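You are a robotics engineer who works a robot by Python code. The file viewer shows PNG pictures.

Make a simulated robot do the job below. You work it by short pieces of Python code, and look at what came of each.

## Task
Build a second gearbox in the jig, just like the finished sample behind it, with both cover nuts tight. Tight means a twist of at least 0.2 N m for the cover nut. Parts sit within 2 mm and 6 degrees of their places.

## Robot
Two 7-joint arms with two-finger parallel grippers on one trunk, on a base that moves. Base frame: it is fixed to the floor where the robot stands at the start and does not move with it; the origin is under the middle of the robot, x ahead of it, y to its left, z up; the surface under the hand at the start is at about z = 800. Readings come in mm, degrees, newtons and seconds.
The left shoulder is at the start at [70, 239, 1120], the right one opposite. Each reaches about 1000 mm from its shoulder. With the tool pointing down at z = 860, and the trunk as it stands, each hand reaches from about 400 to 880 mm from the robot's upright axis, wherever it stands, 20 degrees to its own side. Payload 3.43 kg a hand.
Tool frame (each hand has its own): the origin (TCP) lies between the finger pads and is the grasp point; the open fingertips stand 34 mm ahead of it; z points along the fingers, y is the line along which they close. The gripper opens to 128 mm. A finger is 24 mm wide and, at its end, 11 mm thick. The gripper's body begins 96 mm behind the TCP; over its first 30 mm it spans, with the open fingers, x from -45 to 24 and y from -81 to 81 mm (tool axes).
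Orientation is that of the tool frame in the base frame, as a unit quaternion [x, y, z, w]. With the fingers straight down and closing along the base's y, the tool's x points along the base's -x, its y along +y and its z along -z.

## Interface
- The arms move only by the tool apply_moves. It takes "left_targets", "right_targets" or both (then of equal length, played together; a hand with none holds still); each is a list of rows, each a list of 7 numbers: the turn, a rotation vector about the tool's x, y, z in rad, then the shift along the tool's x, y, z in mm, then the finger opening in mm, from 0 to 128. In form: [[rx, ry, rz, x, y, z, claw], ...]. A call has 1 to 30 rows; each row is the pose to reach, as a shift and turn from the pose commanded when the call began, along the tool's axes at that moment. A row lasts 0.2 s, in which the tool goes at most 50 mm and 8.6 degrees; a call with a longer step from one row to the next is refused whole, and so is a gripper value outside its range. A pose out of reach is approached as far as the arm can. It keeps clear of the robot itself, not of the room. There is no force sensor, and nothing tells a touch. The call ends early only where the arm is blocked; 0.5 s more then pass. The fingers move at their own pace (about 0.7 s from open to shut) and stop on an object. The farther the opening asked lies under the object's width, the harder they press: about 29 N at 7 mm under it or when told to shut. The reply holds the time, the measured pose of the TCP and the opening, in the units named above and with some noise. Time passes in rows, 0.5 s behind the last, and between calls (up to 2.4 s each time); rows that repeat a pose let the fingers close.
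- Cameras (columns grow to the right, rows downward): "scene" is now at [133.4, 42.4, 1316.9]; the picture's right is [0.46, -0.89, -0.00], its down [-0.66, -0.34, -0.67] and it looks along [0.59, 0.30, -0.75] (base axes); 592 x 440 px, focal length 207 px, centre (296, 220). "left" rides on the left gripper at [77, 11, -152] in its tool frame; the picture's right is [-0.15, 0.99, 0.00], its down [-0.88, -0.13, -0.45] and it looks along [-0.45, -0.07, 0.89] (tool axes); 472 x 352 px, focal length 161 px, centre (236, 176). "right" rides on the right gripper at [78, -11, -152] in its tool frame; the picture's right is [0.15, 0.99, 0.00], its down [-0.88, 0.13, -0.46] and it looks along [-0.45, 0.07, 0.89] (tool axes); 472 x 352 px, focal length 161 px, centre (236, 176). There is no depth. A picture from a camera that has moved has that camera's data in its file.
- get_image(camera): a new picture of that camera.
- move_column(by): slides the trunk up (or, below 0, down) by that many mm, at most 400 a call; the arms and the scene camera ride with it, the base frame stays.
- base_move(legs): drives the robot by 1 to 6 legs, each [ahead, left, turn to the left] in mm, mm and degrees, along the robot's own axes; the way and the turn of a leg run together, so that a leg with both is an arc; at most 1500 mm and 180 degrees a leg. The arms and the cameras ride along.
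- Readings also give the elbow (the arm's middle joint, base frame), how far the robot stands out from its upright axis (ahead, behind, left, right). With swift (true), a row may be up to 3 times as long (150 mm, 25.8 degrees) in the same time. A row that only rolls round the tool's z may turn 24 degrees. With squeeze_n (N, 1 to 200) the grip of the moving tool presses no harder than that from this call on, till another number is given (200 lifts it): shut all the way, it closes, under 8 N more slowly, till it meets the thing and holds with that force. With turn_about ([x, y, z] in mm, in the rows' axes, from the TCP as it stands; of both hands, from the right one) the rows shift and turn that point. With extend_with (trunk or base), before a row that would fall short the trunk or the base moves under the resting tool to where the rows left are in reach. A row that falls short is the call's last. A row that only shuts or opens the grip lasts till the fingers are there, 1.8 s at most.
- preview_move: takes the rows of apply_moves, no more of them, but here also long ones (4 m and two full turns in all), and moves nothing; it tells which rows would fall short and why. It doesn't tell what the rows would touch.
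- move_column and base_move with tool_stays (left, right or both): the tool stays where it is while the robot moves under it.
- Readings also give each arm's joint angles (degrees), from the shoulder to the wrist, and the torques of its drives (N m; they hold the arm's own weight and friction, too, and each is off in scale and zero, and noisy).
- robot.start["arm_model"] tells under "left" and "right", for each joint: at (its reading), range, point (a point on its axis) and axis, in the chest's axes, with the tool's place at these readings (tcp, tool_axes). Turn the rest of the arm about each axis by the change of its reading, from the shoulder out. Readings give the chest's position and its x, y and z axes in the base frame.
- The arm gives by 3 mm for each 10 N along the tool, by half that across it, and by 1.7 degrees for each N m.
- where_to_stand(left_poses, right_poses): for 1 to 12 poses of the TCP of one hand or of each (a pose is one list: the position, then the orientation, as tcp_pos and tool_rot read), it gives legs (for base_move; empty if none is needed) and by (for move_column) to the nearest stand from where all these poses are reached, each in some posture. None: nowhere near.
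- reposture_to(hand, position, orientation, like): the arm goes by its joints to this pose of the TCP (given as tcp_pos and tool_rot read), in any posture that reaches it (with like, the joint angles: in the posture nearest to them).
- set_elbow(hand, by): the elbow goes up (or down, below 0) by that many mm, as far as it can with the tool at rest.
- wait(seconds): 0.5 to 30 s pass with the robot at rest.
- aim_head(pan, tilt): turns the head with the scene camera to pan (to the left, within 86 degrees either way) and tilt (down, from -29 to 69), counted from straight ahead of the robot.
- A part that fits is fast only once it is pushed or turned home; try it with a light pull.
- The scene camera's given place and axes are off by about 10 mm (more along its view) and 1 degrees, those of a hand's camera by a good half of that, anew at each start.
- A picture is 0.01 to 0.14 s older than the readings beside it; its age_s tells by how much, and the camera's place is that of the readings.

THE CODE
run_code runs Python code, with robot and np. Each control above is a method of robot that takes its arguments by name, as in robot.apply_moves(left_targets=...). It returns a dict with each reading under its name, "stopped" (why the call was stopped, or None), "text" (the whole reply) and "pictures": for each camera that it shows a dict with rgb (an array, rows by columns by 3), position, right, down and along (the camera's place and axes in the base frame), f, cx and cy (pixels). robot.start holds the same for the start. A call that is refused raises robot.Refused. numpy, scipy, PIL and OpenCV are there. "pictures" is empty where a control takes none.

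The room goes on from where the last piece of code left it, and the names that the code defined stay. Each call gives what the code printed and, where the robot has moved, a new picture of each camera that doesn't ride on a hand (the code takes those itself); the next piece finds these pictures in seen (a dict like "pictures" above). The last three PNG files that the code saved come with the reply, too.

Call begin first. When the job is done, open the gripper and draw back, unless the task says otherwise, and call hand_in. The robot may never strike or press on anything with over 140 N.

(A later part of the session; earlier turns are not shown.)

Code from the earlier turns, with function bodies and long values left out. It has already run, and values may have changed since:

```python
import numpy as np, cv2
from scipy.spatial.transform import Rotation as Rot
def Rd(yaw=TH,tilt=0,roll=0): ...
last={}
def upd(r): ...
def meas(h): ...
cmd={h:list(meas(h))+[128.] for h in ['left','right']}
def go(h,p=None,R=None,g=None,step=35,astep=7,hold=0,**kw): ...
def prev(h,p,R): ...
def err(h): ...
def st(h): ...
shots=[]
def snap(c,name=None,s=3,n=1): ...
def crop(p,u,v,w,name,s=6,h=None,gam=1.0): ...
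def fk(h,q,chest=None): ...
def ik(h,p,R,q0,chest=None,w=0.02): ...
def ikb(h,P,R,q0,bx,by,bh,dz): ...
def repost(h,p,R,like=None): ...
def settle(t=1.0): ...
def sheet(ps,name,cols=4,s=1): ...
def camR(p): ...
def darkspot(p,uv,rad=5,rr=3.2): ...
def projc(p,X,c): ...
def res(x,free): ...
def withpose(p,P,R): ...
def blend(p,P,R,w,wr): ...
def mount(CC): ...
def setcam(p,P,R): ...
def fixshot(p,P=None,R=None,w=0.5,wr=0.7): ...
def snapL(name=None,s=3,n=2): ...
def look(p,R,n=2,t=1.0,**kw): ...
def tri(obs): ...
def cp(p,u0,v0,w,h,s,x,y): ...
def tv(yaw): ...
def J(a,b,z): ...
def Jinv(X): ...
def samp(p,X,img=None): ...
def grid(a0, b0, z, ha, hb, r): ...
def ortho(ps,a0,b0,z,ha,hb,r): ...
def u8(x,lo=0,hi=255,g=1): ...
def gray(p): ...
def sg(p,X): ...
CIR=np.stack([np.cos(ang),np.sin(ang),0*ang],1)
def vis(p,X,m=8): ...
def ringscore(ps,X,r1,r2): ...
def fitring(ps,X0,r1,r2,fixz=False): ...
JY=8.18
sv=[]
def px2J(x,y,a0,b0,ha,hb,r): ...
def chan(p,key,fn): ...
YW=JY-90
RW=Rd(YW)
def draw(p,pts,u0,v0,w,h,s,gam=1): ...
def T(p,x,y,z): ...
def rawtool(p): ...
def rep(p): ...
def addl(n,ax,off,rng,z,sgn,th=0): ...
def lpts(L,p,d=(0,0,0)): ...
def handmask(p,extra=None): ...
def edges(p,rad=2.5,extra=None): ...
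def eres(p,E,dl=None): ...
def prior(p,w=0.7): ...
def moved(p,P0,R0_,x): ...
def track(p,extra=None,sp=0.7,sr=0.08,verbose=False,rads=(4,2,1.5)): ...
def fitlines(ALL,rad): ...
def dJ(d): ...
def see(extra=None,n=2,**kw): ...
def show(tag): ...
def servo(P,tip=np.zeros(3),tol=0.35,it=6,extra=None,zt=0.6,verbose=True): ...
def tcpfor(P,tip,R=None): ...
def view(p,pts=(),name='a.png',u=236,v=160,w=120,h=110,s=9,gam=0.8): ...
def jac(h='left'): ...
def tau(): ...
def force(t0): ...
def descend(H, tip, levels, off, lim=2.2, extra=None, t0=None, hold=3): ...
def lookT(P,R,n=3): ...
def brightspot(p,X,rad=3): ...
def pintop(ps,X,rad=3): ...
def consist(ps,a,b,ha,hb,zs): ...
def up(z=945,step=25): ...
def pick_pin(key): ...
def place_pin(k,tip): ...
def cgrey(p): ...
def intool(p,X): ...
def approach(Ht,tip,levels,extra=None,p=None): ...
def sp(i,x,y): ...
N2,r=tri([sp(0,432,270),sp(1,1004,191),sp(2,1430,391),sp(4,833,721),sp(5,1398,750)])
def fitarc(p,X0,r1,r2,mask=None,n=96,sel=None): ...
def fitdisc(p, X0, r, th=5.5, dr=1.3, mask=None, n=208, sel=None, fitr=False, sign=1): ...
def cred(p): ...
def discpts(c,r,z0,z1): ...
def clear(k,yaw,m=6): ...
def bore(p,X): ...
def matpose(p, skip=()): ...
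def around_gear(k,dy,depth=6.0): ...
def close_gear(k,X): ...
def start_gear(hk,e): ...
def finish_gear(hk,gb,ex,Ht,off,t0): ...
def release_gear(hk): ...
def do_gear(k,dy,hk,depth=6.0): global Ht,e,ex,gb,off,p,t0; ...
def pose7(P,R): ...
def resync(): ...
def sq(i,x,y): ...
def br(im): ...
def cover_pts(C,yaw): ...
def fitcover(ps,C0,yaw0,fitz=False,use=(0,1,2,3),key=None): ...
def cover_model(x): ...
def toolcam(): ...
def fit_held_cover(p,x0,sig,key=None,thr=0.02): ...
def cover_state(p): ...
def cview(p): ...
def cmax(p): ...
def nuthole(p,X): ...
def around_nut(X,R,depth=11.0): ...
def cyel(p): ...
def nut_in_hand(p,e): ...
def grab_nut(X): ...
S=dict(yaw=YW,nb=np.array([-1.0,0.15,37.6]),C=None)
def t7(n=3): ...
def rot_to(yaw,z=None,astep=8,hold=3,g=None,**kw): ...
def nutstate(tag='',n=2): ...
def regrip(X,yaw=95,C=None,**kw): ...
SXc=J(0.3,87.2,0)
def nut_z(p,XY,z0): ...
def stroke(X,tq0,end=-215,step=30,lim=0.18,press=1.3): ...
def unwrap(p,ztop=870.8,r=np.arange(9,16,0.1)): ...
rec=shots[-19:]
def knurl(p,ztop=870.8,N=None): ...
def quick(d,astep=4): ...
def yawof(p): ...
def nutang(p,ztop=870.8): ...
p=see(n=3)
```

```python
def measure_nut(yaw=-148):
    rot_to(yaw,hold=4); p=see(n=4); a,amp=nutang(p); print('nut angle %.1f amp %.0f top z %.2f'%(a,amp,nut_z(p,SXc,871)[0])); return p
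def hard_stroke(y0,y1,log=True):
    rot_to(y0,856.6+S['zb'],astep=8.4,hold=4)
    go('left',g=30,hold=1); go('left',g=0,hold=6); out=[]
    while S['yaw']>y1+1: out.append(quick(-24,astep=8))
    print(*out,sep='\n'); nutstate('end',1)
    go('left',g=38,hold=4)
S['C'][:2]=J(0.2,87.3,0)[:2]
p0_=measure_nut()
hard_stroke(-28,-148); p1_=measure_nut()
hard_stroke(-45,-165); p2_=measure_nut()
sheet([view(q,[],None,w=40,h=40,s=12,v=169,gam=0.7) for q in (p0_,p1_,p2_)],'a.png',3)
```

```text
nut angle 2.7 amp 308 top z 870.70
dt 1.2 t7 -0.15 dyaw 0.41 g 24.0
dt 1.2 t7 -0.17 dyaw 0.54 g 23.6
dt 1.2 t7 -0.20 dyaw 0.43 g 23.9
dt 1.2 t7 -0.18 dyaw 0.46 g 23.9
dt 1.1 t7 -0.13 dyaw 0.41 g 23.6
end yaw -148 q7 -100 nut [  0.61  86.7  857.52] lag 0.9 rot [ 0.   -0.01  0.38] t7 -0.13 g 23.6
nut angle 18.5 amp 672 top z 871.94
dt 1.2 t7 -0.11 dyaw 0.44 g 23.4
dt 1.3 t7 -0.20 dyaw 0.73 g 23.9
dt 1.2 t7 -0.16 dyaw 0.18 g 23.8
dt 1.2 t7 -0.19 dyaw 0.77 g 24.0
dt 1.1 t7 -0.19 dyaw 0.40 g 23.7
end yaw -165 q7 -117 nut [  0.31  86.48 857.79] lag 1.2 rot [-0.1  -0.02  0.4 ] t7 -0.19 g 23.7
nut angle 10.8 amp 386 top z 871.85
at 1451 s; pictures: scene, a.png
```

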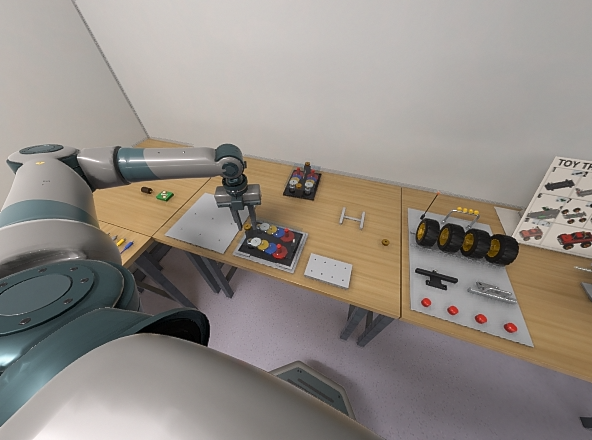

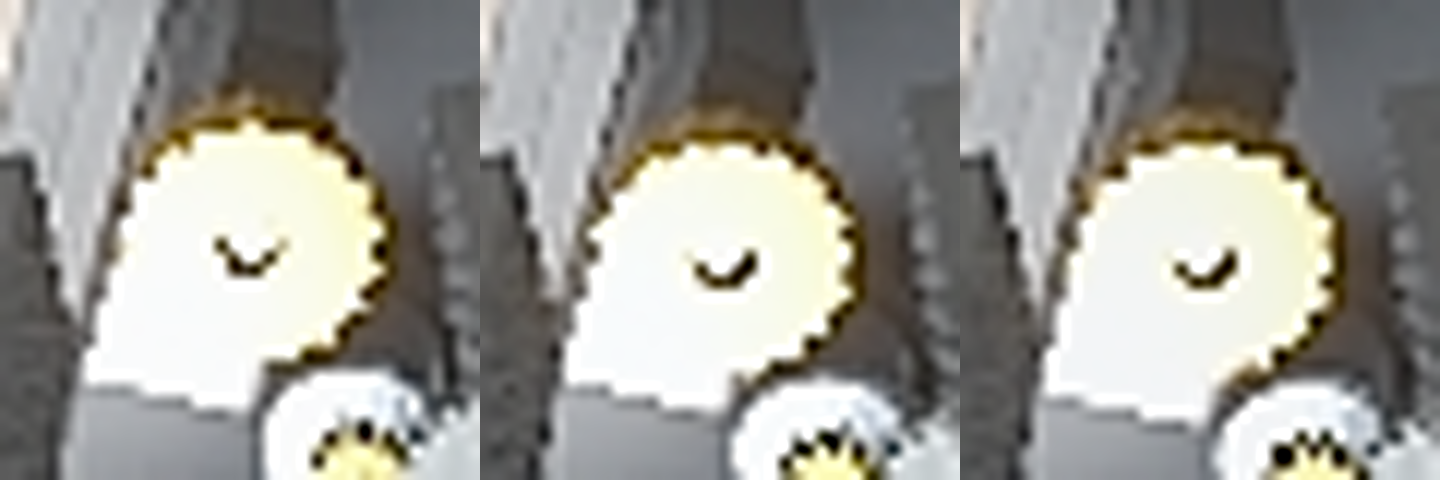

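```python
def roll1(d):
    # one row that only rolls round the tool's z
    t_=last['time_s']; g=cmd['left'][2]
    r=upd(robot.apply_moves(left_targets=[[0,0,float(np.radians(-d)),0,0,0,float(g)]]))
    if r['stopped']: print(r['stopped'])
    S['yaw']+=d; cmd['left'][1]=Rd(S['yaw'])
    Rm=meas('left')[1]; dy=np.degrees(Rot.from_matrix(Rm@cmd['left'][1].T).as_rotvec())[2]
    return [round(last['time_s']-t_,1),last['left_joint torques'][6],round(dy,2),last['left_gripper_width']]
pa=measure_nut(95)
A=[roll1(-23) for i in range(6)]; print('open',A)
rot_to(95,astep=8.4,hold=4)
go('left',g=30,hold=1); go('left',g=0,hold=6)
B=[roll1(-23) for i in range(6)]; print('shut',B); nutstate('end',1)
go('left',g=38,hold=4)
pb=measure_nut(95)
sheet([view(q,[],None,w=40,h=40,s=16,v=169,gam=0.7) for q in (pa,pb)],'a.png',2)
```

```text
nut angle 1.7 amp 162 top z 870.64
open [[0.9, 0.05, np.float64(0.02), 37.7], [0.8, 0.04, np.float64(0.03), 37.7], [0.8, 0.06, np.float64(0.02), 37.7], [0.8, 0.1, np.float64(0.21), 37.7], [0.9, 0.08, np.float64(0.3), 37.7], [0.8, 0.01, np.float64(0.29), 37.7]]
shut [[0.9, -0.19, np.float64(0.43), 24.1], [0.8, -0.17, np.float64(0.8), 23.7], [0.8, -0.18, np.float64(0.35), 23.8], [0.8, -0.19, np.float64(0.67), 23.8], [0.8, -0.12, np.float64(0.3), 23.9], [0.8, -0.14, np.float64(0.65), 23.6]]
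end yaw -43 q7 6 nut [  0.48  87.63 856.64] lag 0.0 rot [0.27 0.   0.5 ] t7 -0.14 g 23.6
nut angle 18.2 amp 223 top z 871.10
at 1481 s; pictures: scene, a.png
```

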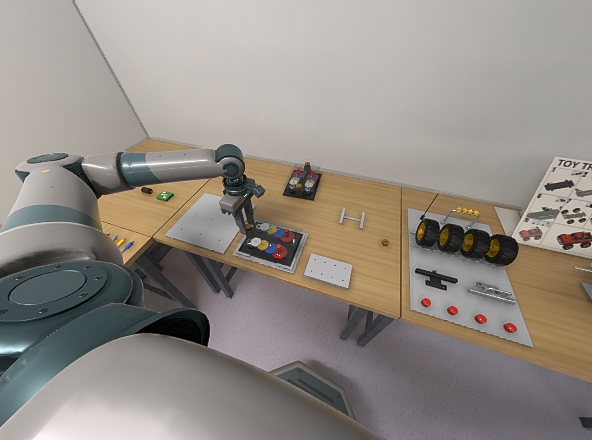

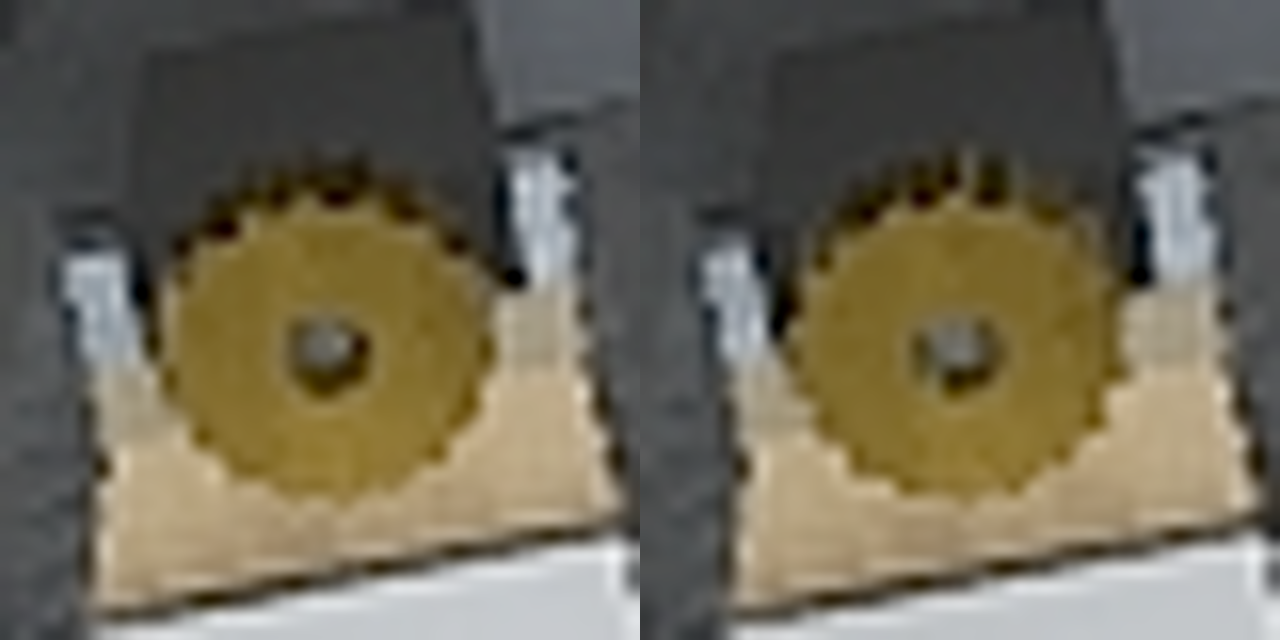

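```python
def short_stroke(y0,d):
    rot_to(y0,856.6+S['zb'],astep=8.4,hold=3)
    go('left',g=30,hold=1); go('left',g=0,hold=6)
    rot_to(y0-d+8,astep=6,hold=0); o=quick(-8); print(o)
    go('left',g=38,hold=4)
for y0,d in [(95,30),(80,60),(95,120),(88,120)]:
    short_stroke(y0,d); measure_nut(95)
```

```text
dt 0.9 t7 -0.17 dyaw 0.35 g 24.0
nut angle 15.9 amp 269 top z 871.16
dt 0.9 t7 -0.12 dyaw 0.39 g 24.1
nut angle 13.6 amp 226 top z 871.53
dt 0.9 t7 -0.09 dyaw 0.18 g 24.2
nut angle 8.5 amp 222 top z 871.04
dt 0.8 t7 -0.12 dyaw 0.68 g 23.6
nut angle 4.2 amp 213 top z 871.31
at 1529 s; pictures: scene
```

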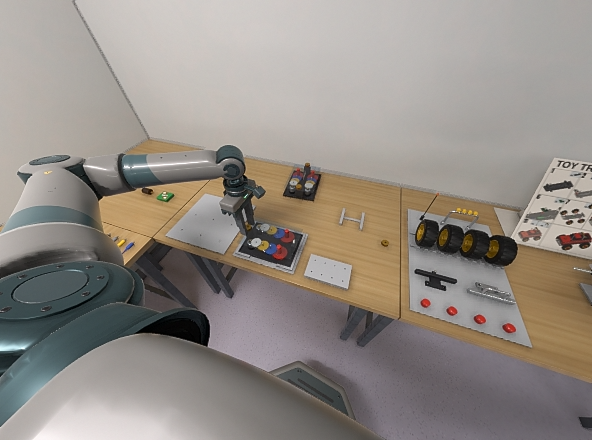

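```python
go('left',cmd['left'][0]+[0,0,25],step=8); up(950)
go('left',J(0,0,950),Rd(JY)); go('left',[560,100,945],RW)
p,e=around_nut(N2,RW,depth=11)
i1=view(p,[(x,(0,255,0)) for x in T(p,*e)+13*CIR],None,w=70,h=70,s=11,v=165)
e0=e.copy(); e=grab_nut(N2)
SX2=J(0.1,-87.3,868); nb=np.array([e0[0],0.15,e[2]+14.1])
go('left',tcpfor(SX2+[0,0,42],nb),RW,hold=2); go('left',tcpfor(SX2+[0,0,22],nb),step=10,hold=4)
p=see(n=4,verbose=True); h1,h2=nut_in_hand(p,e); print(nb)
i2=view(p,[(x,(0,255,0)) for x in T(p,*nb)+[0,0,14.1]+12.6*CIR]+[(x,(255,0,0)) for x in T(p,*nb)+12.6*CIR]+[(SX2,(0,255,255))],None,w=70,h=70,s=11,v=165)
sheet([i1,i2],'a.png',2)
```

```text
above [-0.12 -2.38 45.92] 0.38
around [-0.5   0.32 22.81] 0.32
around [-0.6  -0.05 22.98] 0.29
around [ 0.87 -0.03 22.66] 0.35
around [-0.41 -0.67 22.69] 0.22
shut [ 3.32  1.37 22.78] 0.03333348586622442 g 23.6
hole [ 3.32  1.37 22.78] 0.03 outline [-1.08  0.29 22.77] 0.26 11.63
676 P-cmd [ 0.52 -0.29 -0.34] rot [0.06 0.07 0.29] dprior [ 0.31 -0.53 -0.1 ] sd [0.19 0.24 0.24] n 205 med 0.10
hole [ 3.06  0.55 22.78] 0.07 outline [-0.96  0.05 22.78] 0.38 11.62
[-0.41  0.15 36.88]
at 1556 s; pictures: scene, a.png
```

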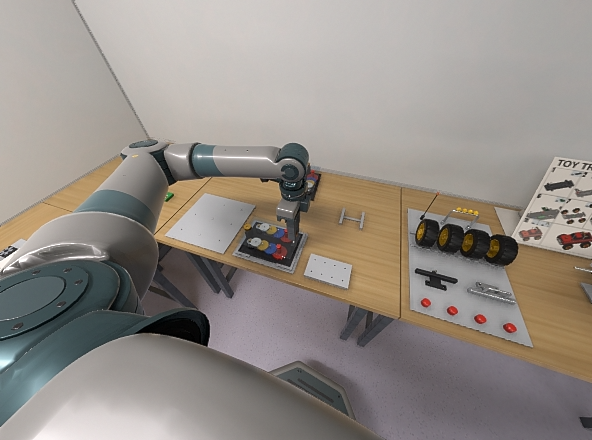

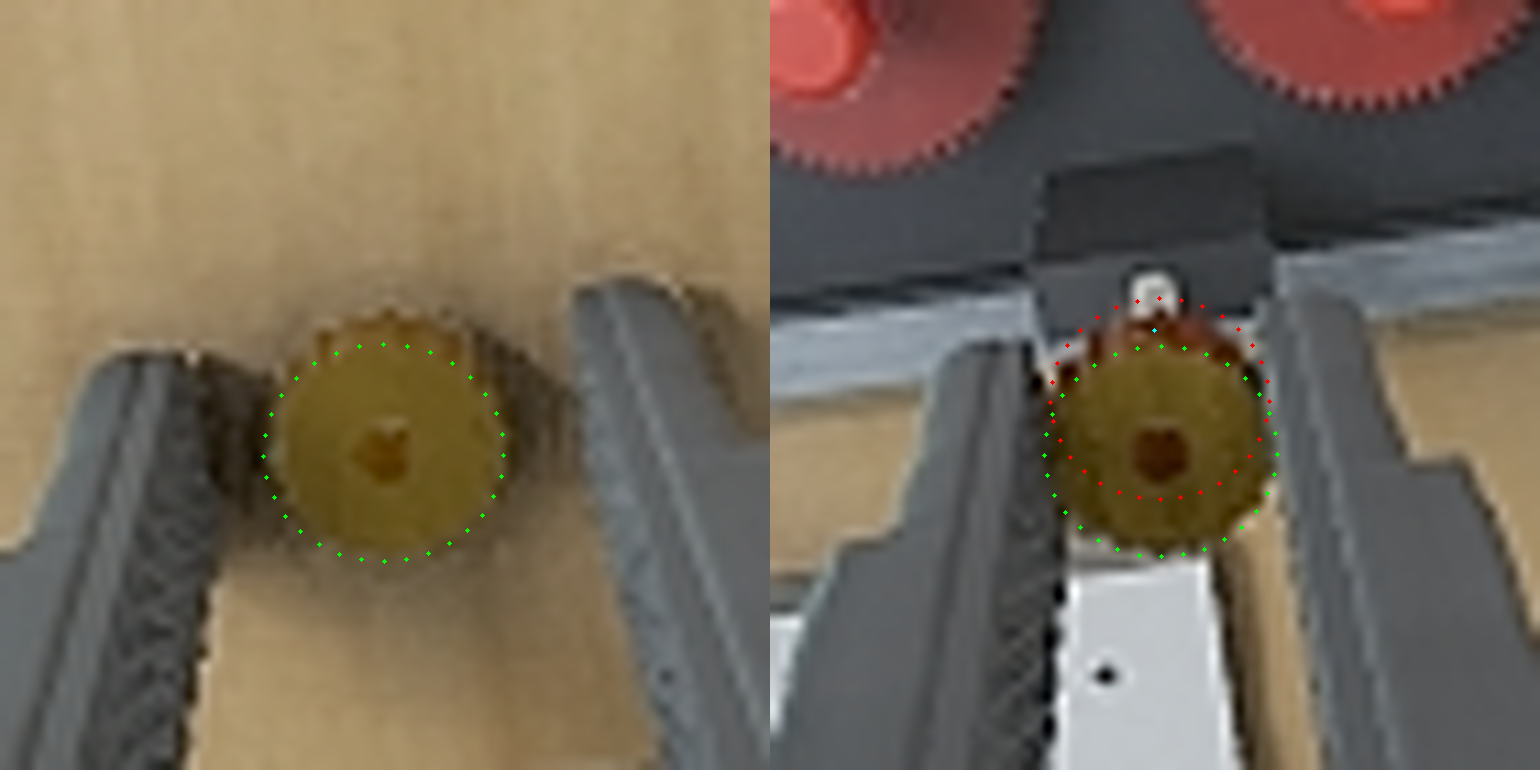

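```python
nb=np.array([-0.7,0.15,36.9])
off,t0,p=approach(SX2,nb,[12,7,3.5],None,p)
p,ok=descend(SX2,nb,[1.5,0,-1.2,-2.4,-3.6,-5,-6.5,-8,-9.5,-11],off,t0=t0,lim=1.6)
X=T(p,*nb); print('nut bottom',X[2])
view(p,[(x,(0,255,0)) for x in T(p,*nb)+[0,0,14.1]+12.7*CIR],'a.png',w=80,h=80,s=9,v=160)
if X[2]<862.5:
    Ccmd=cmd['left'][0]+cmd['left'][1]@nb
    S=dict(yaw=YW,nb=nb,C=Ccmd.copy(),zb=(off+cmd['left'][1]@nb)[2]); print(Jinv(S['C']),S['zb'])
    S['C'][:2]=(0.5*(Ccmd+SX2))[:2]; SXc=J(0.1,-87.2,0)
    p,X,tq0,_=nutstate('start',2)
    y_end=S['yaw']-(last['left_joint angles'][6]+163); print(y_end)
    p,X,tight=stroke(X,0.03,end=y_end,step=40,press=1.5)
```

```text
hover [-0.58 -0.15  3.94]
  dz 1.5 real [0.17 0.3  0.8 ] lag -0.70 rot [0.09 0.05 0.33] g 23.6 F [-0.3 -0.   0.3]
  dz 0.0 real [-0.2   0.31 -0.13] lag -0.13 rot [0.09 0.07 0.32] g 23.6 F [-0.1 -0.3 -0.6]
  dz -1.2 real [ 0.42  0.02 -1.92] lag -0.72 rot [0.06 0.03 0.32] g 23.6 F [ 0.2 -0.3 -0.1]
  dz -2.4 real [ 0.07 -0.32 -2.28] lag 0.12 rot [0.03 0.03 0.31] g 23.6 F [ 0.4 -1.2  1.1]
  dz -3.6 real [ 0.54 -0.33 -4.14] lag -0.54 rot [0.   0.07 0.32] g 23.6 F [-0.2 -1.6  0.4]
  dz -5.0 real [ 0.17 -0.39 -4.95] lag 0.05 rot [0.07 0.04 0.33] g 23.6 F [ 0.3 -0.8 -0.1]
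  dz -6.5 real [ 0.38 -0.41 -6.74] lag -0.24 rot [0.04 0.07 0.27] g 23.6 F [-0.6 -1.4 -0. ]
  dz -8.0 real [ 0.26 -0.67 -7.82] lag 0.18 rot [0.07 0.07 0.31] g 23.6 F [ 1.3 -1.3  0.2]
  dz -9.5 real [ 0.24 -0.77 -7.9 ] lag 1.60 rot [0.06 0.06 0.3 ] g 23.6 F [ 1.8 -2.   3.9]
nut bottom 860.1019532016119
[ -0.27 -86.92 858.72] 0.21727264798045098
start yaw -82 q7 -10 nut [  0.34 -88.07 860.09] lag 1.6 rot [0.05 0.05 0.3 ] t7 0.06 g 23.6
-234.32
 yaw -122 q7 -50 nut [  0.15 -88.29 859.07] lag 0.5 rot [0.08 0.05 0.23] t7 0.03 g 23.6
 yaw -162 q7 -90 nut [ -0.27 -87.34 859.  ] lag 1.4 rot [-0.03  0.11 -0.02] t7 0.04 g 23.6
 yaw -202 q7 -130 nut [ -0.07 -85.97 859.17] lag 1.7 rot [0.02 0.16 0.01] t7 -0.01 g 23.6
 yaw -234 q7 -161 nut [ -0.03 -85.6  859.41] lag 1.7 rot [0.43 0.16 0.28] t7 -0.01 g 23.6
at 1577 s; pictures: scene, a.png
```

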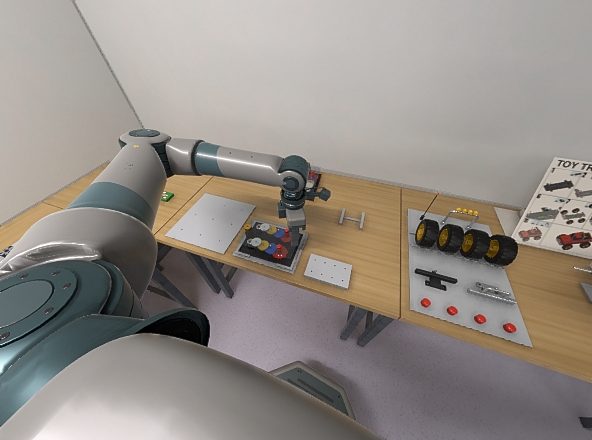

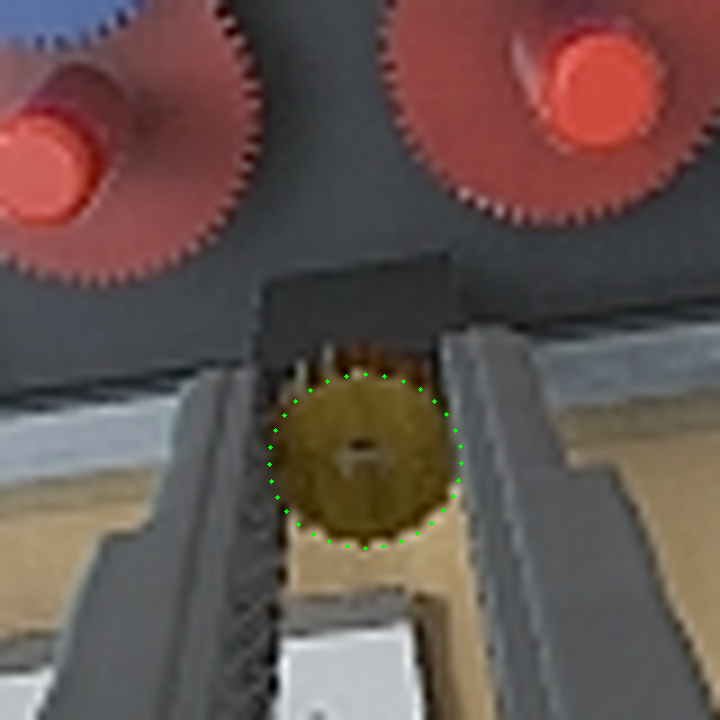

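```python
rot_to(S['yaw'],X[2]+S['zb'],hold=1); go('left',g=38,hold=4)
S['nb']=np.array([0,0.15,37.6]); S['C'][:2]=J(-0.1,-87.1,0)[:2]; S['C'][2]=(cmd['left'][0]+cmd['left'][1]@S['nb'])[2]
X=np.array([0,0,860.3])
for i in range(3):
    p=regrip(X,yaw=82); zt,_=nut_z(p,SXc,873); print('top z',zt)
    p,X,tq0,_=nutstate('regrip',1)
    p,X,tight=stroke(X,0.03,end=-234,step=79,press=1.5)
    if tight: break
```

```text
open: nut in tool [-0.38  0.32 23.05] 0.48 world [  0.06 -86.62 874.4 ] q7 150.8
top z 875.4340354432804
regrip yaw 82 q7 151 nut [ -0.21 -86.89 860.01] lag -0.3 rot [0.26 0.3  0.09] t7 0.03 g 23.7
 yaw 3 q7 73 nut [ -0.09 -87.09 859.68] lag 1.2 rot [ 0.46 -0.11  0.  ] t7 -0.02 g 23.7
 yaw -76 q7 -5 nut [  0.86 -86.93 859.97] lag 1.8 rot [ 0.1  -0.19 -0.04] t7 -0.02 g 23.7
 yaw -155 q7 -83 nut [  1.08 -87.51 859.07] lag 0.6 rot [ 0.   -0.23  0.03] t7 -0.01 g 23.7
 yaw -234 q7 -161 nut [  0.37 -87.52 859.59] lag 2.0 rot [ 0.2  -0.08  0.02] t7 0.00 g 23.7
open: nut in tool [-0.32 -0.11 22.94] 0.48 world [ -0.47 -86.7  873.69] q7 150.8
top z 874.1666187720036
regrip yaw 82 q7 151 nut [ -0.63 -86.81 859.59] lag 0.0 rot [ 0.19 -0.09  0.01] t7 0.03 g 23.5
 yaw 3 q7 73 nut [ -0.23 -87.17 858.9 ] lag 0.8 rot [ 0.35 -0.34 -0.24] t7 0.01 g 23.5
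 yaw -76 q7 -5 nut [  0.57 -86.76 859.39] lag 2.0 rot [ 0.06 -0.29 -0.17] t7 -0.01 g 23.5
 yaw -155 q7 -83 nut [  0.86 -87.6  858.32] lag 0.4 rot [-0.06 -0.22  0.13] t7 0.07 g 23.5
 yaw -234 q7 -161 nut [  0.25 -87.37 858.5 ] lag 1.7 rot [0.37 0.04 0.18] t7 0.03 g 23.5
open: nut in tool [-0.6   0.17 23.25] 0.41 world [ -0.28 -86.61 872.6 ] q7 151.2
top z 873.4407059186897
regrip yaw 82 q7 151 nut [ -0.03 -86.5  858.47] lag -0.0 rot [ 0.35 -0.03  0.28] t7 0.05 g 23.5
 yaw 3 q7 73 nut [  0.06 -87.19 857.97] lag 1.0 rot [ 0.31 -0.38 -0.06] t7 0.00 g 23.5
 yaw -76 q7 -4 nut [  0.42 -87.37 858.37] lag 1.9 rot [ 0.25 -0.07  0.1 ] t7 0.04 g 23.5
 yaw -155 q7 -83 nut [ -0.05 -87.77 857.35] lag 0.5 rot [-0.14 -0.02  0.09] t7 0.00 g 23.5
 yaw -234 q7 -161 nut [ -0.25 -86.99 857.91] lag 2.1 rot [ 0.   -0.06 -0.03] t7 -0.00 g 23.5
at 1658 s; pictures: scene
```

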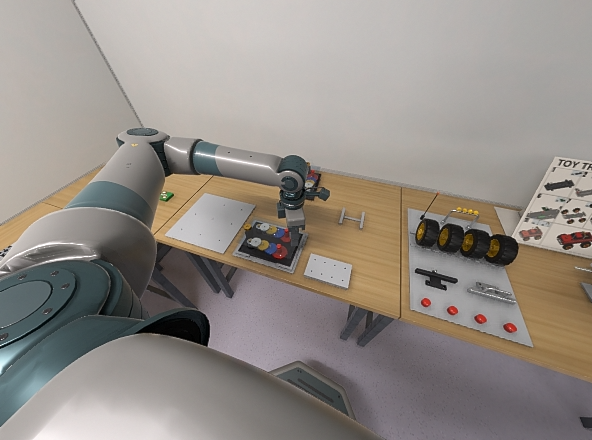

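```python
def stroke2(z0,z1,y0=82,y1=-230):
    n=int(round((y0-y1)/24)); out=[]
    for i in range(1,n+1):
        t_=last['time_s']; r=rot_to(y0+(y1-y0)*i/n,z0+(z1-z0)*i/n+S['zb'],astep=8.2,hold=0)
        p=see(n=1); ph,amp=knurl(p,T(p,*S['nb'])[2]+14.1,N=18)
        out.append(last['left_joint torques'][6])
        print('yaw %.0f t7 %.2f g %.1f z %.1f knurl %.1f (%.0f)'%(S['yaw'],last['left_joint torques'][6],last['left_gripper_width'],T(p,*S['nb'])[2],ph,amp))
        if r['stopped']: break
    return out
p=regrip(np.array([0,0,857.8]),yaw=82); print('top z',nut_z(p,SXc,872))
o=stroke2(857.5,856.6)
```

```text
open: nut in tool [-0.18  0.04 22.42] 0.43 world [ -0.67 -86.6  871.9 ] q7 151.1
top z (np.float64(872.4129227171932), np.float64(0.42955160675969317))
yaw 58 t7 0.01 g 23.7 z 856.8 knurl 5.1 (53)
yaw 34 t7 0.01 g 23.7 z 856.6 knurl 6.3 (142)
yaw 10 t7 -0.01 g 23.7 z 856.5 knurl 5.4 (265)
yaw -14 t7 -0.04 g 23.7 z 856.5 knurl -0.3 (71)
yaw -38 t7 0.01 g 23.7 z 856.9 knurl -4.2 (316)
yaw -62 t7 0.01 g 23.7 z 857.1 knurl -8.1 (58)
yaw -86 t7 0.01 g 23.7 z 856.9 knurl 3.8 (578)
yaw -110 t7 0.04 g 23.7 z 856.1 knurl 2.5 (338)
yaw -134 t7 0.06 g 23.7 z 855.8 knurl 8.0 (157)
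yaw -158 t7 0.03 g 23.7 z 855.9 knurl 6.0 (421)
yaw -182 t7 0.04 g 23.7 z 856.0 knurl 0.9 (8)
yaw -206 t7 -0.02 g 23.7 z 856.1 knurl 8.3 (231)
yaw -230 t7 -0.09 g 23.7 z 856.5 knurl 6.9 (899)
at 1686 s; pictures: scene
```

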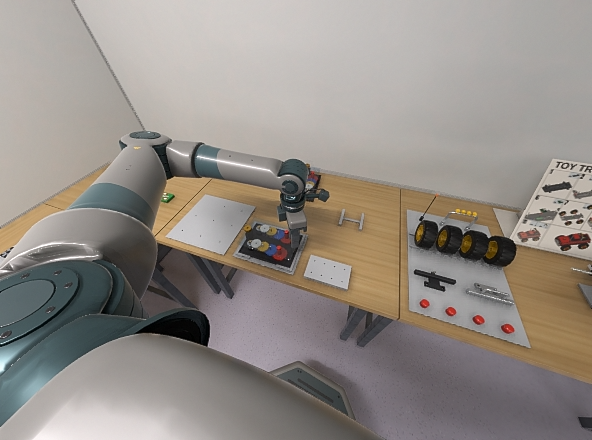

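```python
p=regrip(np.array([0,0,856.9]),yaw=82); print('top z',nut_z(p,SXc,871))
o=stroke2(856.8,856.7)
go('left',g=38,hold=4)
p=measure_nut(82)
view(p,[],'a.png',w=60,h=60,s=12,v=165,gam=0.7);
```

```text
open: nut in tool [-0.28 -0.09 22.78] 0.4 world [ -0.6  -86.32 871.  ] q7 150.5
top z (np.float64(872.1035656078951), np.float64(0.3981389912315736))
yaw 58 t7 -0.09 g 23.8 z 855.3 knurl -5.8 (45)
yaw 34 t7 -0.15 g 23.8 z 855.2 knurl -4.9 (157)
yaw 10 t7 -0.15 g 23.8 z 855.1 knurl -4.8 (267)
yaw -14 t7 -0.19 g 23.8 z 855.1 knurl -6.5 (24)
yaw -38 t7 -0.09 g 23.7 z 855.6 knurl -4.4 (75)
yaw -62 t7 -0.14 g 23.8 z 856.1 knurl -3.4 (538)
yaw -86 t7 -0.18 g 23.9 z 856.5 knurl 3.0 (424)
yaw -110 t7 -0.14 g 23.9 z 855.3 knurl 3.4 (362)
yaw -134 t7 -0.14 g 23.6 z 855.4 knurl -6.6 (219)
yaw -158 t7 -0.15 g 23.9 z 855.6 knurl -5.6 (473)
yaw -182 t7 -0.06 g 23.9 z 855.7 knurl 8.2 (10)
yaw -206 t7 -0.08 g 23.9 z 856.0 knurl 2.0 (236)
yaw -230 t7 -0.15 g 23.9 z 856.5 knurl 5.0 (1125)
nut angle 14.8 amp 126 top z 871.74
at 1726 s; pictures: scene, a.png
```

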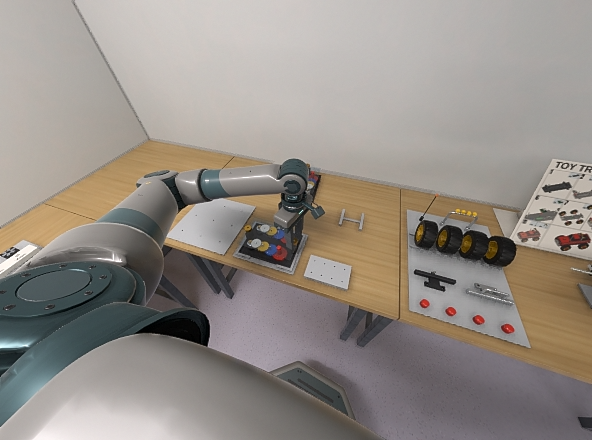

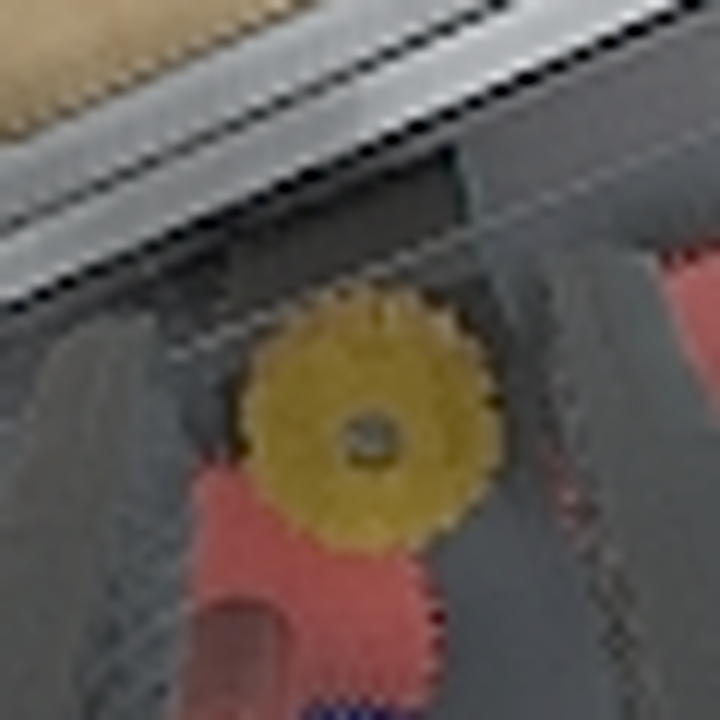

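```python
S['zb']+=0.6
measure_nut(-82)
for y0,d in [(-52,30),(-22,60),(38,120),(30,120),(45,120),(38,120)]:
    short_stroke(y0,d); p=measure_nut(-82)
view(p,[],'a.png',w=60,h=60,s=12,v=165,gam=0.7);
```

```text
nut angle 5.6 amp 413 top z 869.51
dt 1.0 t7 -0.08 dyaw 0.28 g 23.9
nut angle 3.0 amp 440 top z 870.36
dt 0.9 t7 -0.13 dyaw 0.60 g 23.7
nut angle 1.6 amp 523 top z 870.94
dt 0.9 t7 -0.19 dyaw 0.76 g 23.8
nut angle 17.7 amp 483 top z 870.23
dt 0.9 t7 -0.16 dyaw 0.24 g 23.5
nut angle 12.4 amp 500 top z 869.56
dt 0.9 t7 -0.13 dyaw 0.37 g 23.8
nut angle 8.2 amp 489 top z 869.46
dt 0.8 t7 -0.19 dyaw 0.76 g 23.9
nut angle 4.5 amp 522 top z 870.63
at 1807 s; pictures: scene, a.png
```

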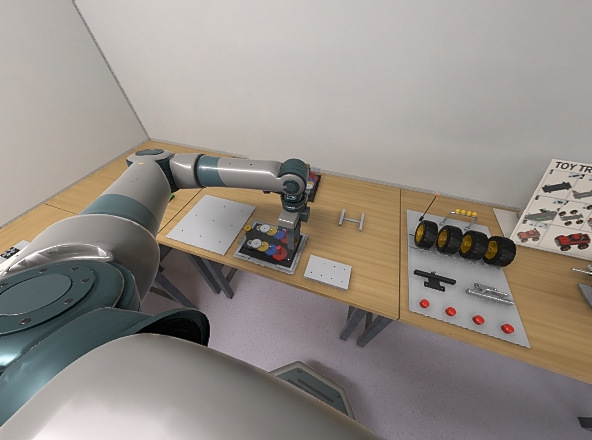

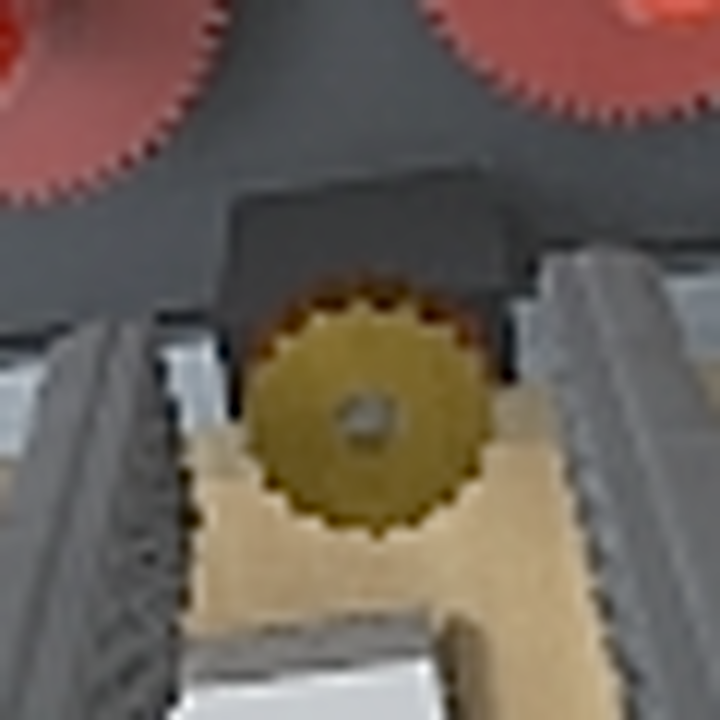

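```python
for y0,d in [(80,300),(70,290),(80,300)]:
    short_stroke(y0,d); p=measure_nut(-82)
rot_to(60,astep=8.4,hold=4)
A=[roll1(-23) for i in range(8)]
rot_to(60,856.6+S['zb'],astep=8.4,hold=4)
go('left',g=30,hold=1); go('left',g=0,hold=6)
B=[roll1(-23) for i in range(8)]; nutstate('end',1)
go('left',g=38,hold=4)
A=np.array(A,float); B=np.array(B,float); print(A.T,B.T,sep='\n')
print('torque',A[:,1].mean()-B[:,1].mean(),'wind-up',(B[:,2].mean()-A[:,2].mean())/1.7)
p=measure_nut(-82)
```

```text
dt 0.8 t7 -0.19 dyaw 0.85 g 24.0
nut angle 16.0 amp 547 top z 869.85
dt 0.9 t7 -0.17 dyaw 0.63 g 23.5
nut angle 7.4 amp 497 top z 870.57
dt 0.8 t7 -0.13 dyaw 0.85 g 23.5
nut angle 19.5 amp 597 top z 869.91
end yaw -124 q7 -52 nut [  0.15 -88.11 856.04] lag -0.6 rot [0.22 0.02 0.35] t7 -0.16 g 23.7
[[ 1.    0.8   0.9   0.8   0.8   0.8   0.8   0.8 ]
 [ 0.06  0.01  0.   -0.03  0.07  0.02  0.06  0.05]
 [-0.17  0.14  0.05 -0.05  0.23  0.02  0.04 -0.05]
 [38.7  38.7  38.7  38.7  38.7  38.7  38.7  38.7 ]]
[[ 0.9   0.8   0.8   0.8   0.8   0.8   1.3   0.9 ]
 [-0.12 -0.09 -0.14 -0.14 -0.17 -0.18 -0.13 -0.16]
 [ 0.56  0.48  0.74  0.42  0.49  0.59  0.61  0.46]
 [23.5  23.7  23.5  23.6  24.   23.8  23.9  23.7 ]]
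torque 0.17124999999999999 wind-up 0.3044117647058824
nut angle 17.0 amp 547 top z 870.63
at 1911 s; pictures: scene
```

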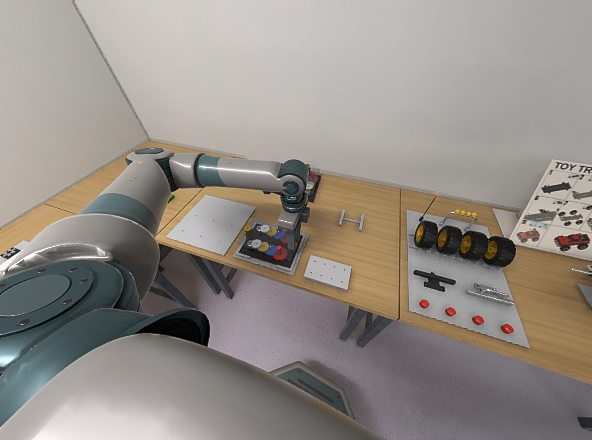

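```python
rot_to(-82,860.0+S['zb'],hold=4)
go('left',g=30,hold=1); go('left',g=0,hold=6)
p=see(n=2); Ht=T(p,*S['nb']); off=cmd['left'][0]-Ht; t0=np.mean([(settle(0.5),tau())[1] for i in range(4)],0); print(Jinv(Ht))
for dz in np.arange(-2,-25,-1.5):
    go('left',Ht+[0,0,dz]+off,step=3,hold=3)
    if last['stopped']: break
    F=np.mean([force(t0)]+[(settle(0.5),force(t0))[1] for i in range(1)],0)
    p=see(n=1); z=T(p,*S['nb'])[2]-Ht[2]
    print('dz %.1f real %.2f lag %.2f Fz %.1f g %.1f'%(dz,z,z-dz,F[2],last['left_gripper_width']))
    if z<-3.2: break
go('left',Ht+[0,0,z]+off,step=3,hold=2); go('left',g=38,hold=4)
S['C'][2]=(cmd['left'][0]+cmd['left'][1]@S['nb'])[2]
```

```text
[  0.25 -88.11 861.09]
dz -2.0 real 0.03 lag 2.03 Fz 4.5 g 23.4
dz -3.5 real -0.08 lag 3.42 Fz 6.4 g 23.4
dz -5.0 real -0.22 lag 4.78 Fz 8.9 g 23.4
dz -6.5 real -0.34 lag 6.16 Fz 10.5 g 23.5
dz -8.0 real -1.52 lag 6.48 Fz 12.7 g 23.5
dz -9.5 real -3.29 lag 6.21 Fz 12.7 g 23.1
at 1928 s; pictures: scene
```

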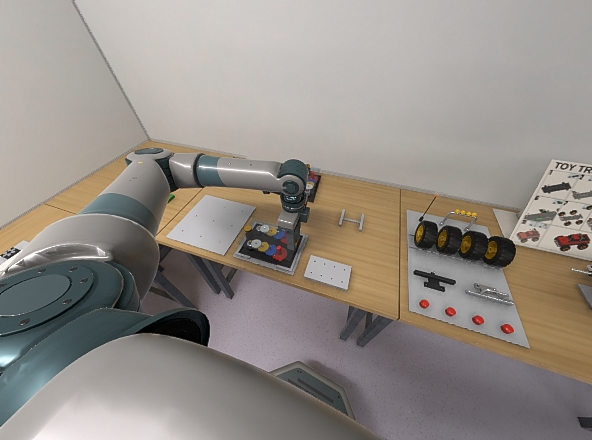

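```python
rot_to(-82,858.5+S['zb'],hold=4)
for g,kw in [(0,{}),(20,{}),(16,{}),(10,{}),(3,{}),(0,dict(squeeze_n=60)),(0,dict(squeeze_n=150)),(0,dict(squeeze_n=16)),(0,dict(squeeze_n=8)),(0,dict(squeeze_n=200))]:
    go('left',g=32,hold=2); go('left',g=g,hold=8,**kw)
    print(g,kw,[settle(0.5)['left_gripper_width'] for i in range(2)])
print(last['chest position'],last['chest axes'],last['left_joint angles'])
go('left',g=38,hold=4);
```

```text
0 {} [23.4, 23.4]
20 {} [23.8, 23.8]
16 {} [23.4, 23.4]
10 {} [23.6, 23.6]
3 {} [23.4, 23.4]
0 {'squeeze_n': 60} [23.6, 23.6]
0 {'squeeze_n': 150} [23.5, 23.5]
0 {'squeeze_n': 16} [24.0, 24.0]
0 {'squeeze_n': 8} [23.9, 23.9]
0 {'squeeze_n': 200} [23.3, 23.3]
[3.0, 0.1, 1242.5] [[1.0, -0.0009, -0.0031], [0.0009, 1.0, 0.0005], [0.0031, -0.0006, 1.0]] [69.3, 50.7, -81.9, 122.7, 74.5, -90.4, -10.6]
at 1973 s; pictures: scene
```

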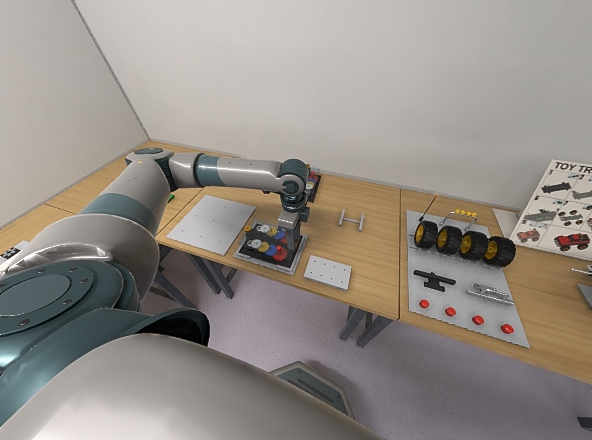

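```python
go('left',cmd['left'][0]+[0,0,30],step=8); up(945)
SXc=J(0.3,87.2,0); nb=np.array([0,0.15,37.6])
go('left',tcpfor(J(0.2,87.3,905),nb,RW),RW); go('left',tcpfor(J(0.2,87.3,875),nb,RW),RW,step=12,hold=3)
go('left',tcpfor(J(0.2,87.3,857.2),nb,RW),RW,step=6,hold=4)
p=see(n=2); X=T(p,*nb); print(Jinv(X))
S=dict(yaw=YW,nb=nb,C=J(0.2,87.3,857.2),zb=0.3)
measure_nut(95)
def series(n=12,d=-8):
    out=[]
    for i in range(n):
        t_=last['time_s']; rot_to(S['yaw']+d,None,astep=4,hold=0)
        dy=np.degrees(Rot.from_matrix(meas('left')[1]@cmd['left'][1].T).as_rotvec())[2]
        out.append([last['time_s']-t_,last['left_joint torques'][6],dy])
    return np.array(out)
A=series(20); rot_to(95,astep=8.4,hold=4)
go('left',g=30,hold=1); go('left',g=0,hold=6)
B=series(20); go('left',g=38,hold=4)
print(A.T,B.T,sep='\n'); print('torque',A[:,1].mean()-B[:,1].mean(),'wind-up',(B[:,2].mean()-A[:,2].mean())/1.7)
p=measure_nut(95)
```

```text
[ -0.05  86.96 857.4 ]
nut angle 4.2 amp 267 top z 871.25
[[ 1.    1.    0.8   1.    1.1   0.9   0.9   1.    0.9   0.9   1.1   0.8   0.9   1.7   0.9   0.9   1.    0.8   0.8   1.1 ]
 [ 0.05  0.04  0.03  0.07  0.04  0.04  0.04  0.01  0.03  0.05  0.02  0.04  0.06  0.06  0.07 -0.02  0.06  0.07 -0.03  0.07]
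 [ 0.25  0.45  0.29  0.18  0.18  0.29  0.26  0.21  0.43  0.29  0.22  0.54  0.28  0.2   0.4   0.26  0.29  0.48  0.28  0.16]]
[[ 1.    0.9   0.9   0.9   0.8   0.9   0.9   1.3   0.9   1.    0.9   0.8   1.1   1.6   0.9   1.    1.    0.9   1.1   1.  ]
 [-0.13 -0.2  -0.2  -0.27 -0.14 -0.24 -0.09 -0.14 -0.14 -0.17 -0.12 -0.18 -0.12 -0.12 -0.17 -0.19 -0.11 -0.17 -0.13 -0.19]
 [ 0.57  0.45  0.36  0.5   0.69  0.9   0.73  0.58  0.77  0.51  0.22  0.89  0.51  0.32  0.76  0.48  0.4   0.48  0.69  0.48]]
torque 0.20099999999999998 wind-up 0.15681475639540066
nut angle 12.2 amp 251 top z 870.59
at 2038 s; pictures: scene
```

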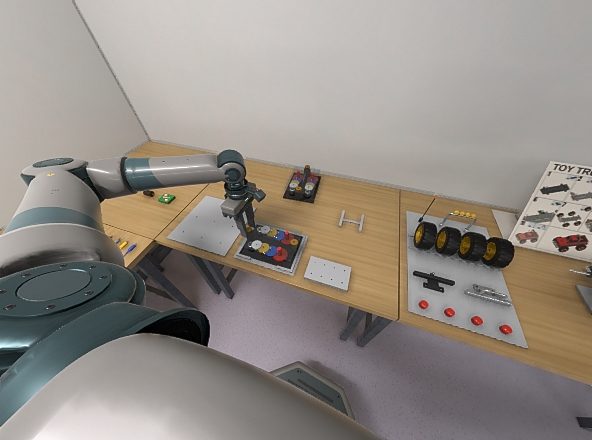

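```python
print(cmd['left'][0])
go('left',cmd['left'][0]+np.array([0,0,30]),step=8)
up(950)
print(cmd['left'][0])
import inspect
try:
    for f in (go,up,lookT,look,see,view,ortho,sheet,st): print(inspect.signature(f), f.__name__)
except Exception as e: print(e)
```

```text
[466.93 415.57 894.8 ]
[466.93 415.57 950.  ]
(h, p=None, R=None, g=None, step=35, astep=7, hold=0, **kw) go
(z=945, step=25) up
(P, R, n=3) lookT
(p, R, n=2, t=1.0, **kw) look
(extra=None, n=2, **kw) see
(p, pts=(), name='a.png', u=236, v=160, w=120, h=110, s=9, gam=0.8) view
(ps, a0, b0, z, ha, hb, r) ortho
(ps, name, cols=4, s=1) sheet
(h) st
at 2040 s; pictures: scene
```

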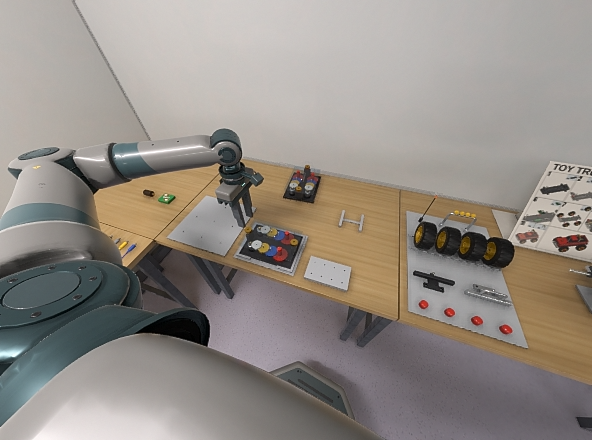

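```python
go('left',J(0,0,960),Rd(JY),g=110)
fv=[]
fv.append(lookT(J(45,0,930),Rd(JY,0)))
print(type(fv[0]), st('left') )
from PIL import Image
p=fv[0]
if isinstance(p,(list,tuple)): p=p[0]
im=Image.fromarray(np.asarray(p['rgb']).astype(np.uint8)).resize((1416,1056),Image.BICUBIC); im.save('a.png')
```

```text
left p [524.2 334.7 927.6] err [ 0.65 -0.82 -2.4 ] [ 0.47 -0.08  0.2 ] g 109.9 q [67.1, 59.0, -73.0, 116.1, 77.8, -92.7, 63.6] t 2046.2
<class 'dict'> None
at 2046 s; pictures: scene, a.png
```

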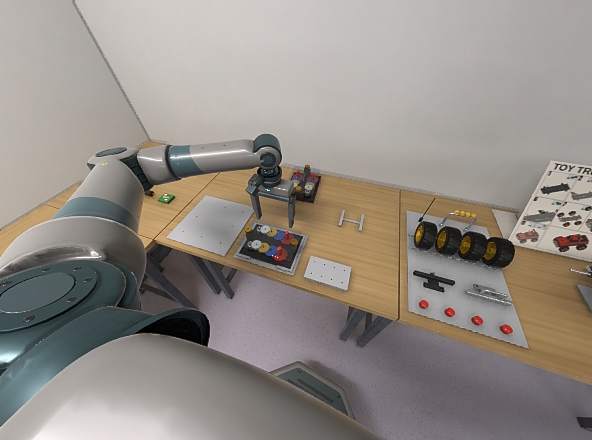

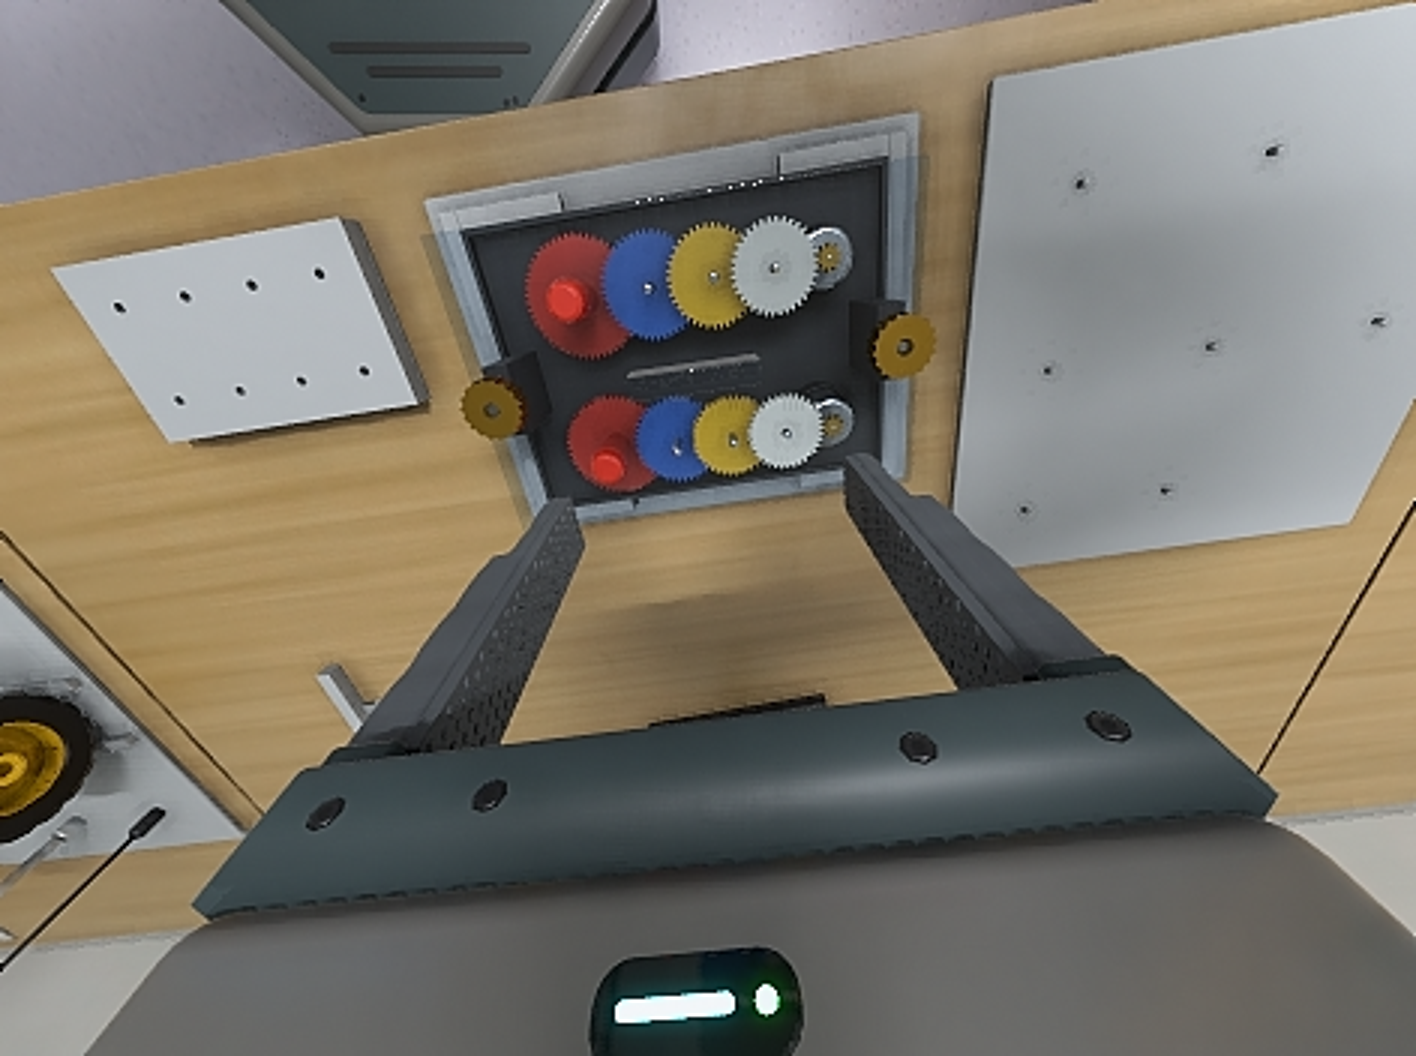

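```python
fv.append(lookT(J(0,-20,930),Rd(YW,0)))
up(1000)
go('left',[450,450,1050],Rd(JY),g=128)
st('left'); st('right')
ims=[]
for z in (851,866):
    ims.append(u8(ortho(sv,369,-5,z,70,105,0.34),20,240,0.8))
    ims.append(u8(ortho(fv,0,0,z+5,70,105,0.34),20,240,0.8))
sheet(ims,'a.png',2)
Image.fromarray(np.asarray(fv[1]['rgb']).astype(np.uint8)).resize((1416,1056),Image.BICUBIC).save('b.png')
```

```text
left p [ 450.7  449.6 1049.5] err [ 0.7 -0.4 -0.5] [-0.01  0.11 -0.16] g 127.7 q [77.6, 78.6, -68.3, 122.3, 92.9, -99.3, 51.7] t 2054.3
right p [ 395.9 -379.2 1200.9] err [-1.8  1.8 -1.5] [0. 0. 0.] g 128.0 q [117.4, 72.4, -85.8, 127.8, -64.0, 108.1, -120.0] t 2054.3
at 2054 s; pictures: scene, a.png, b.png
```

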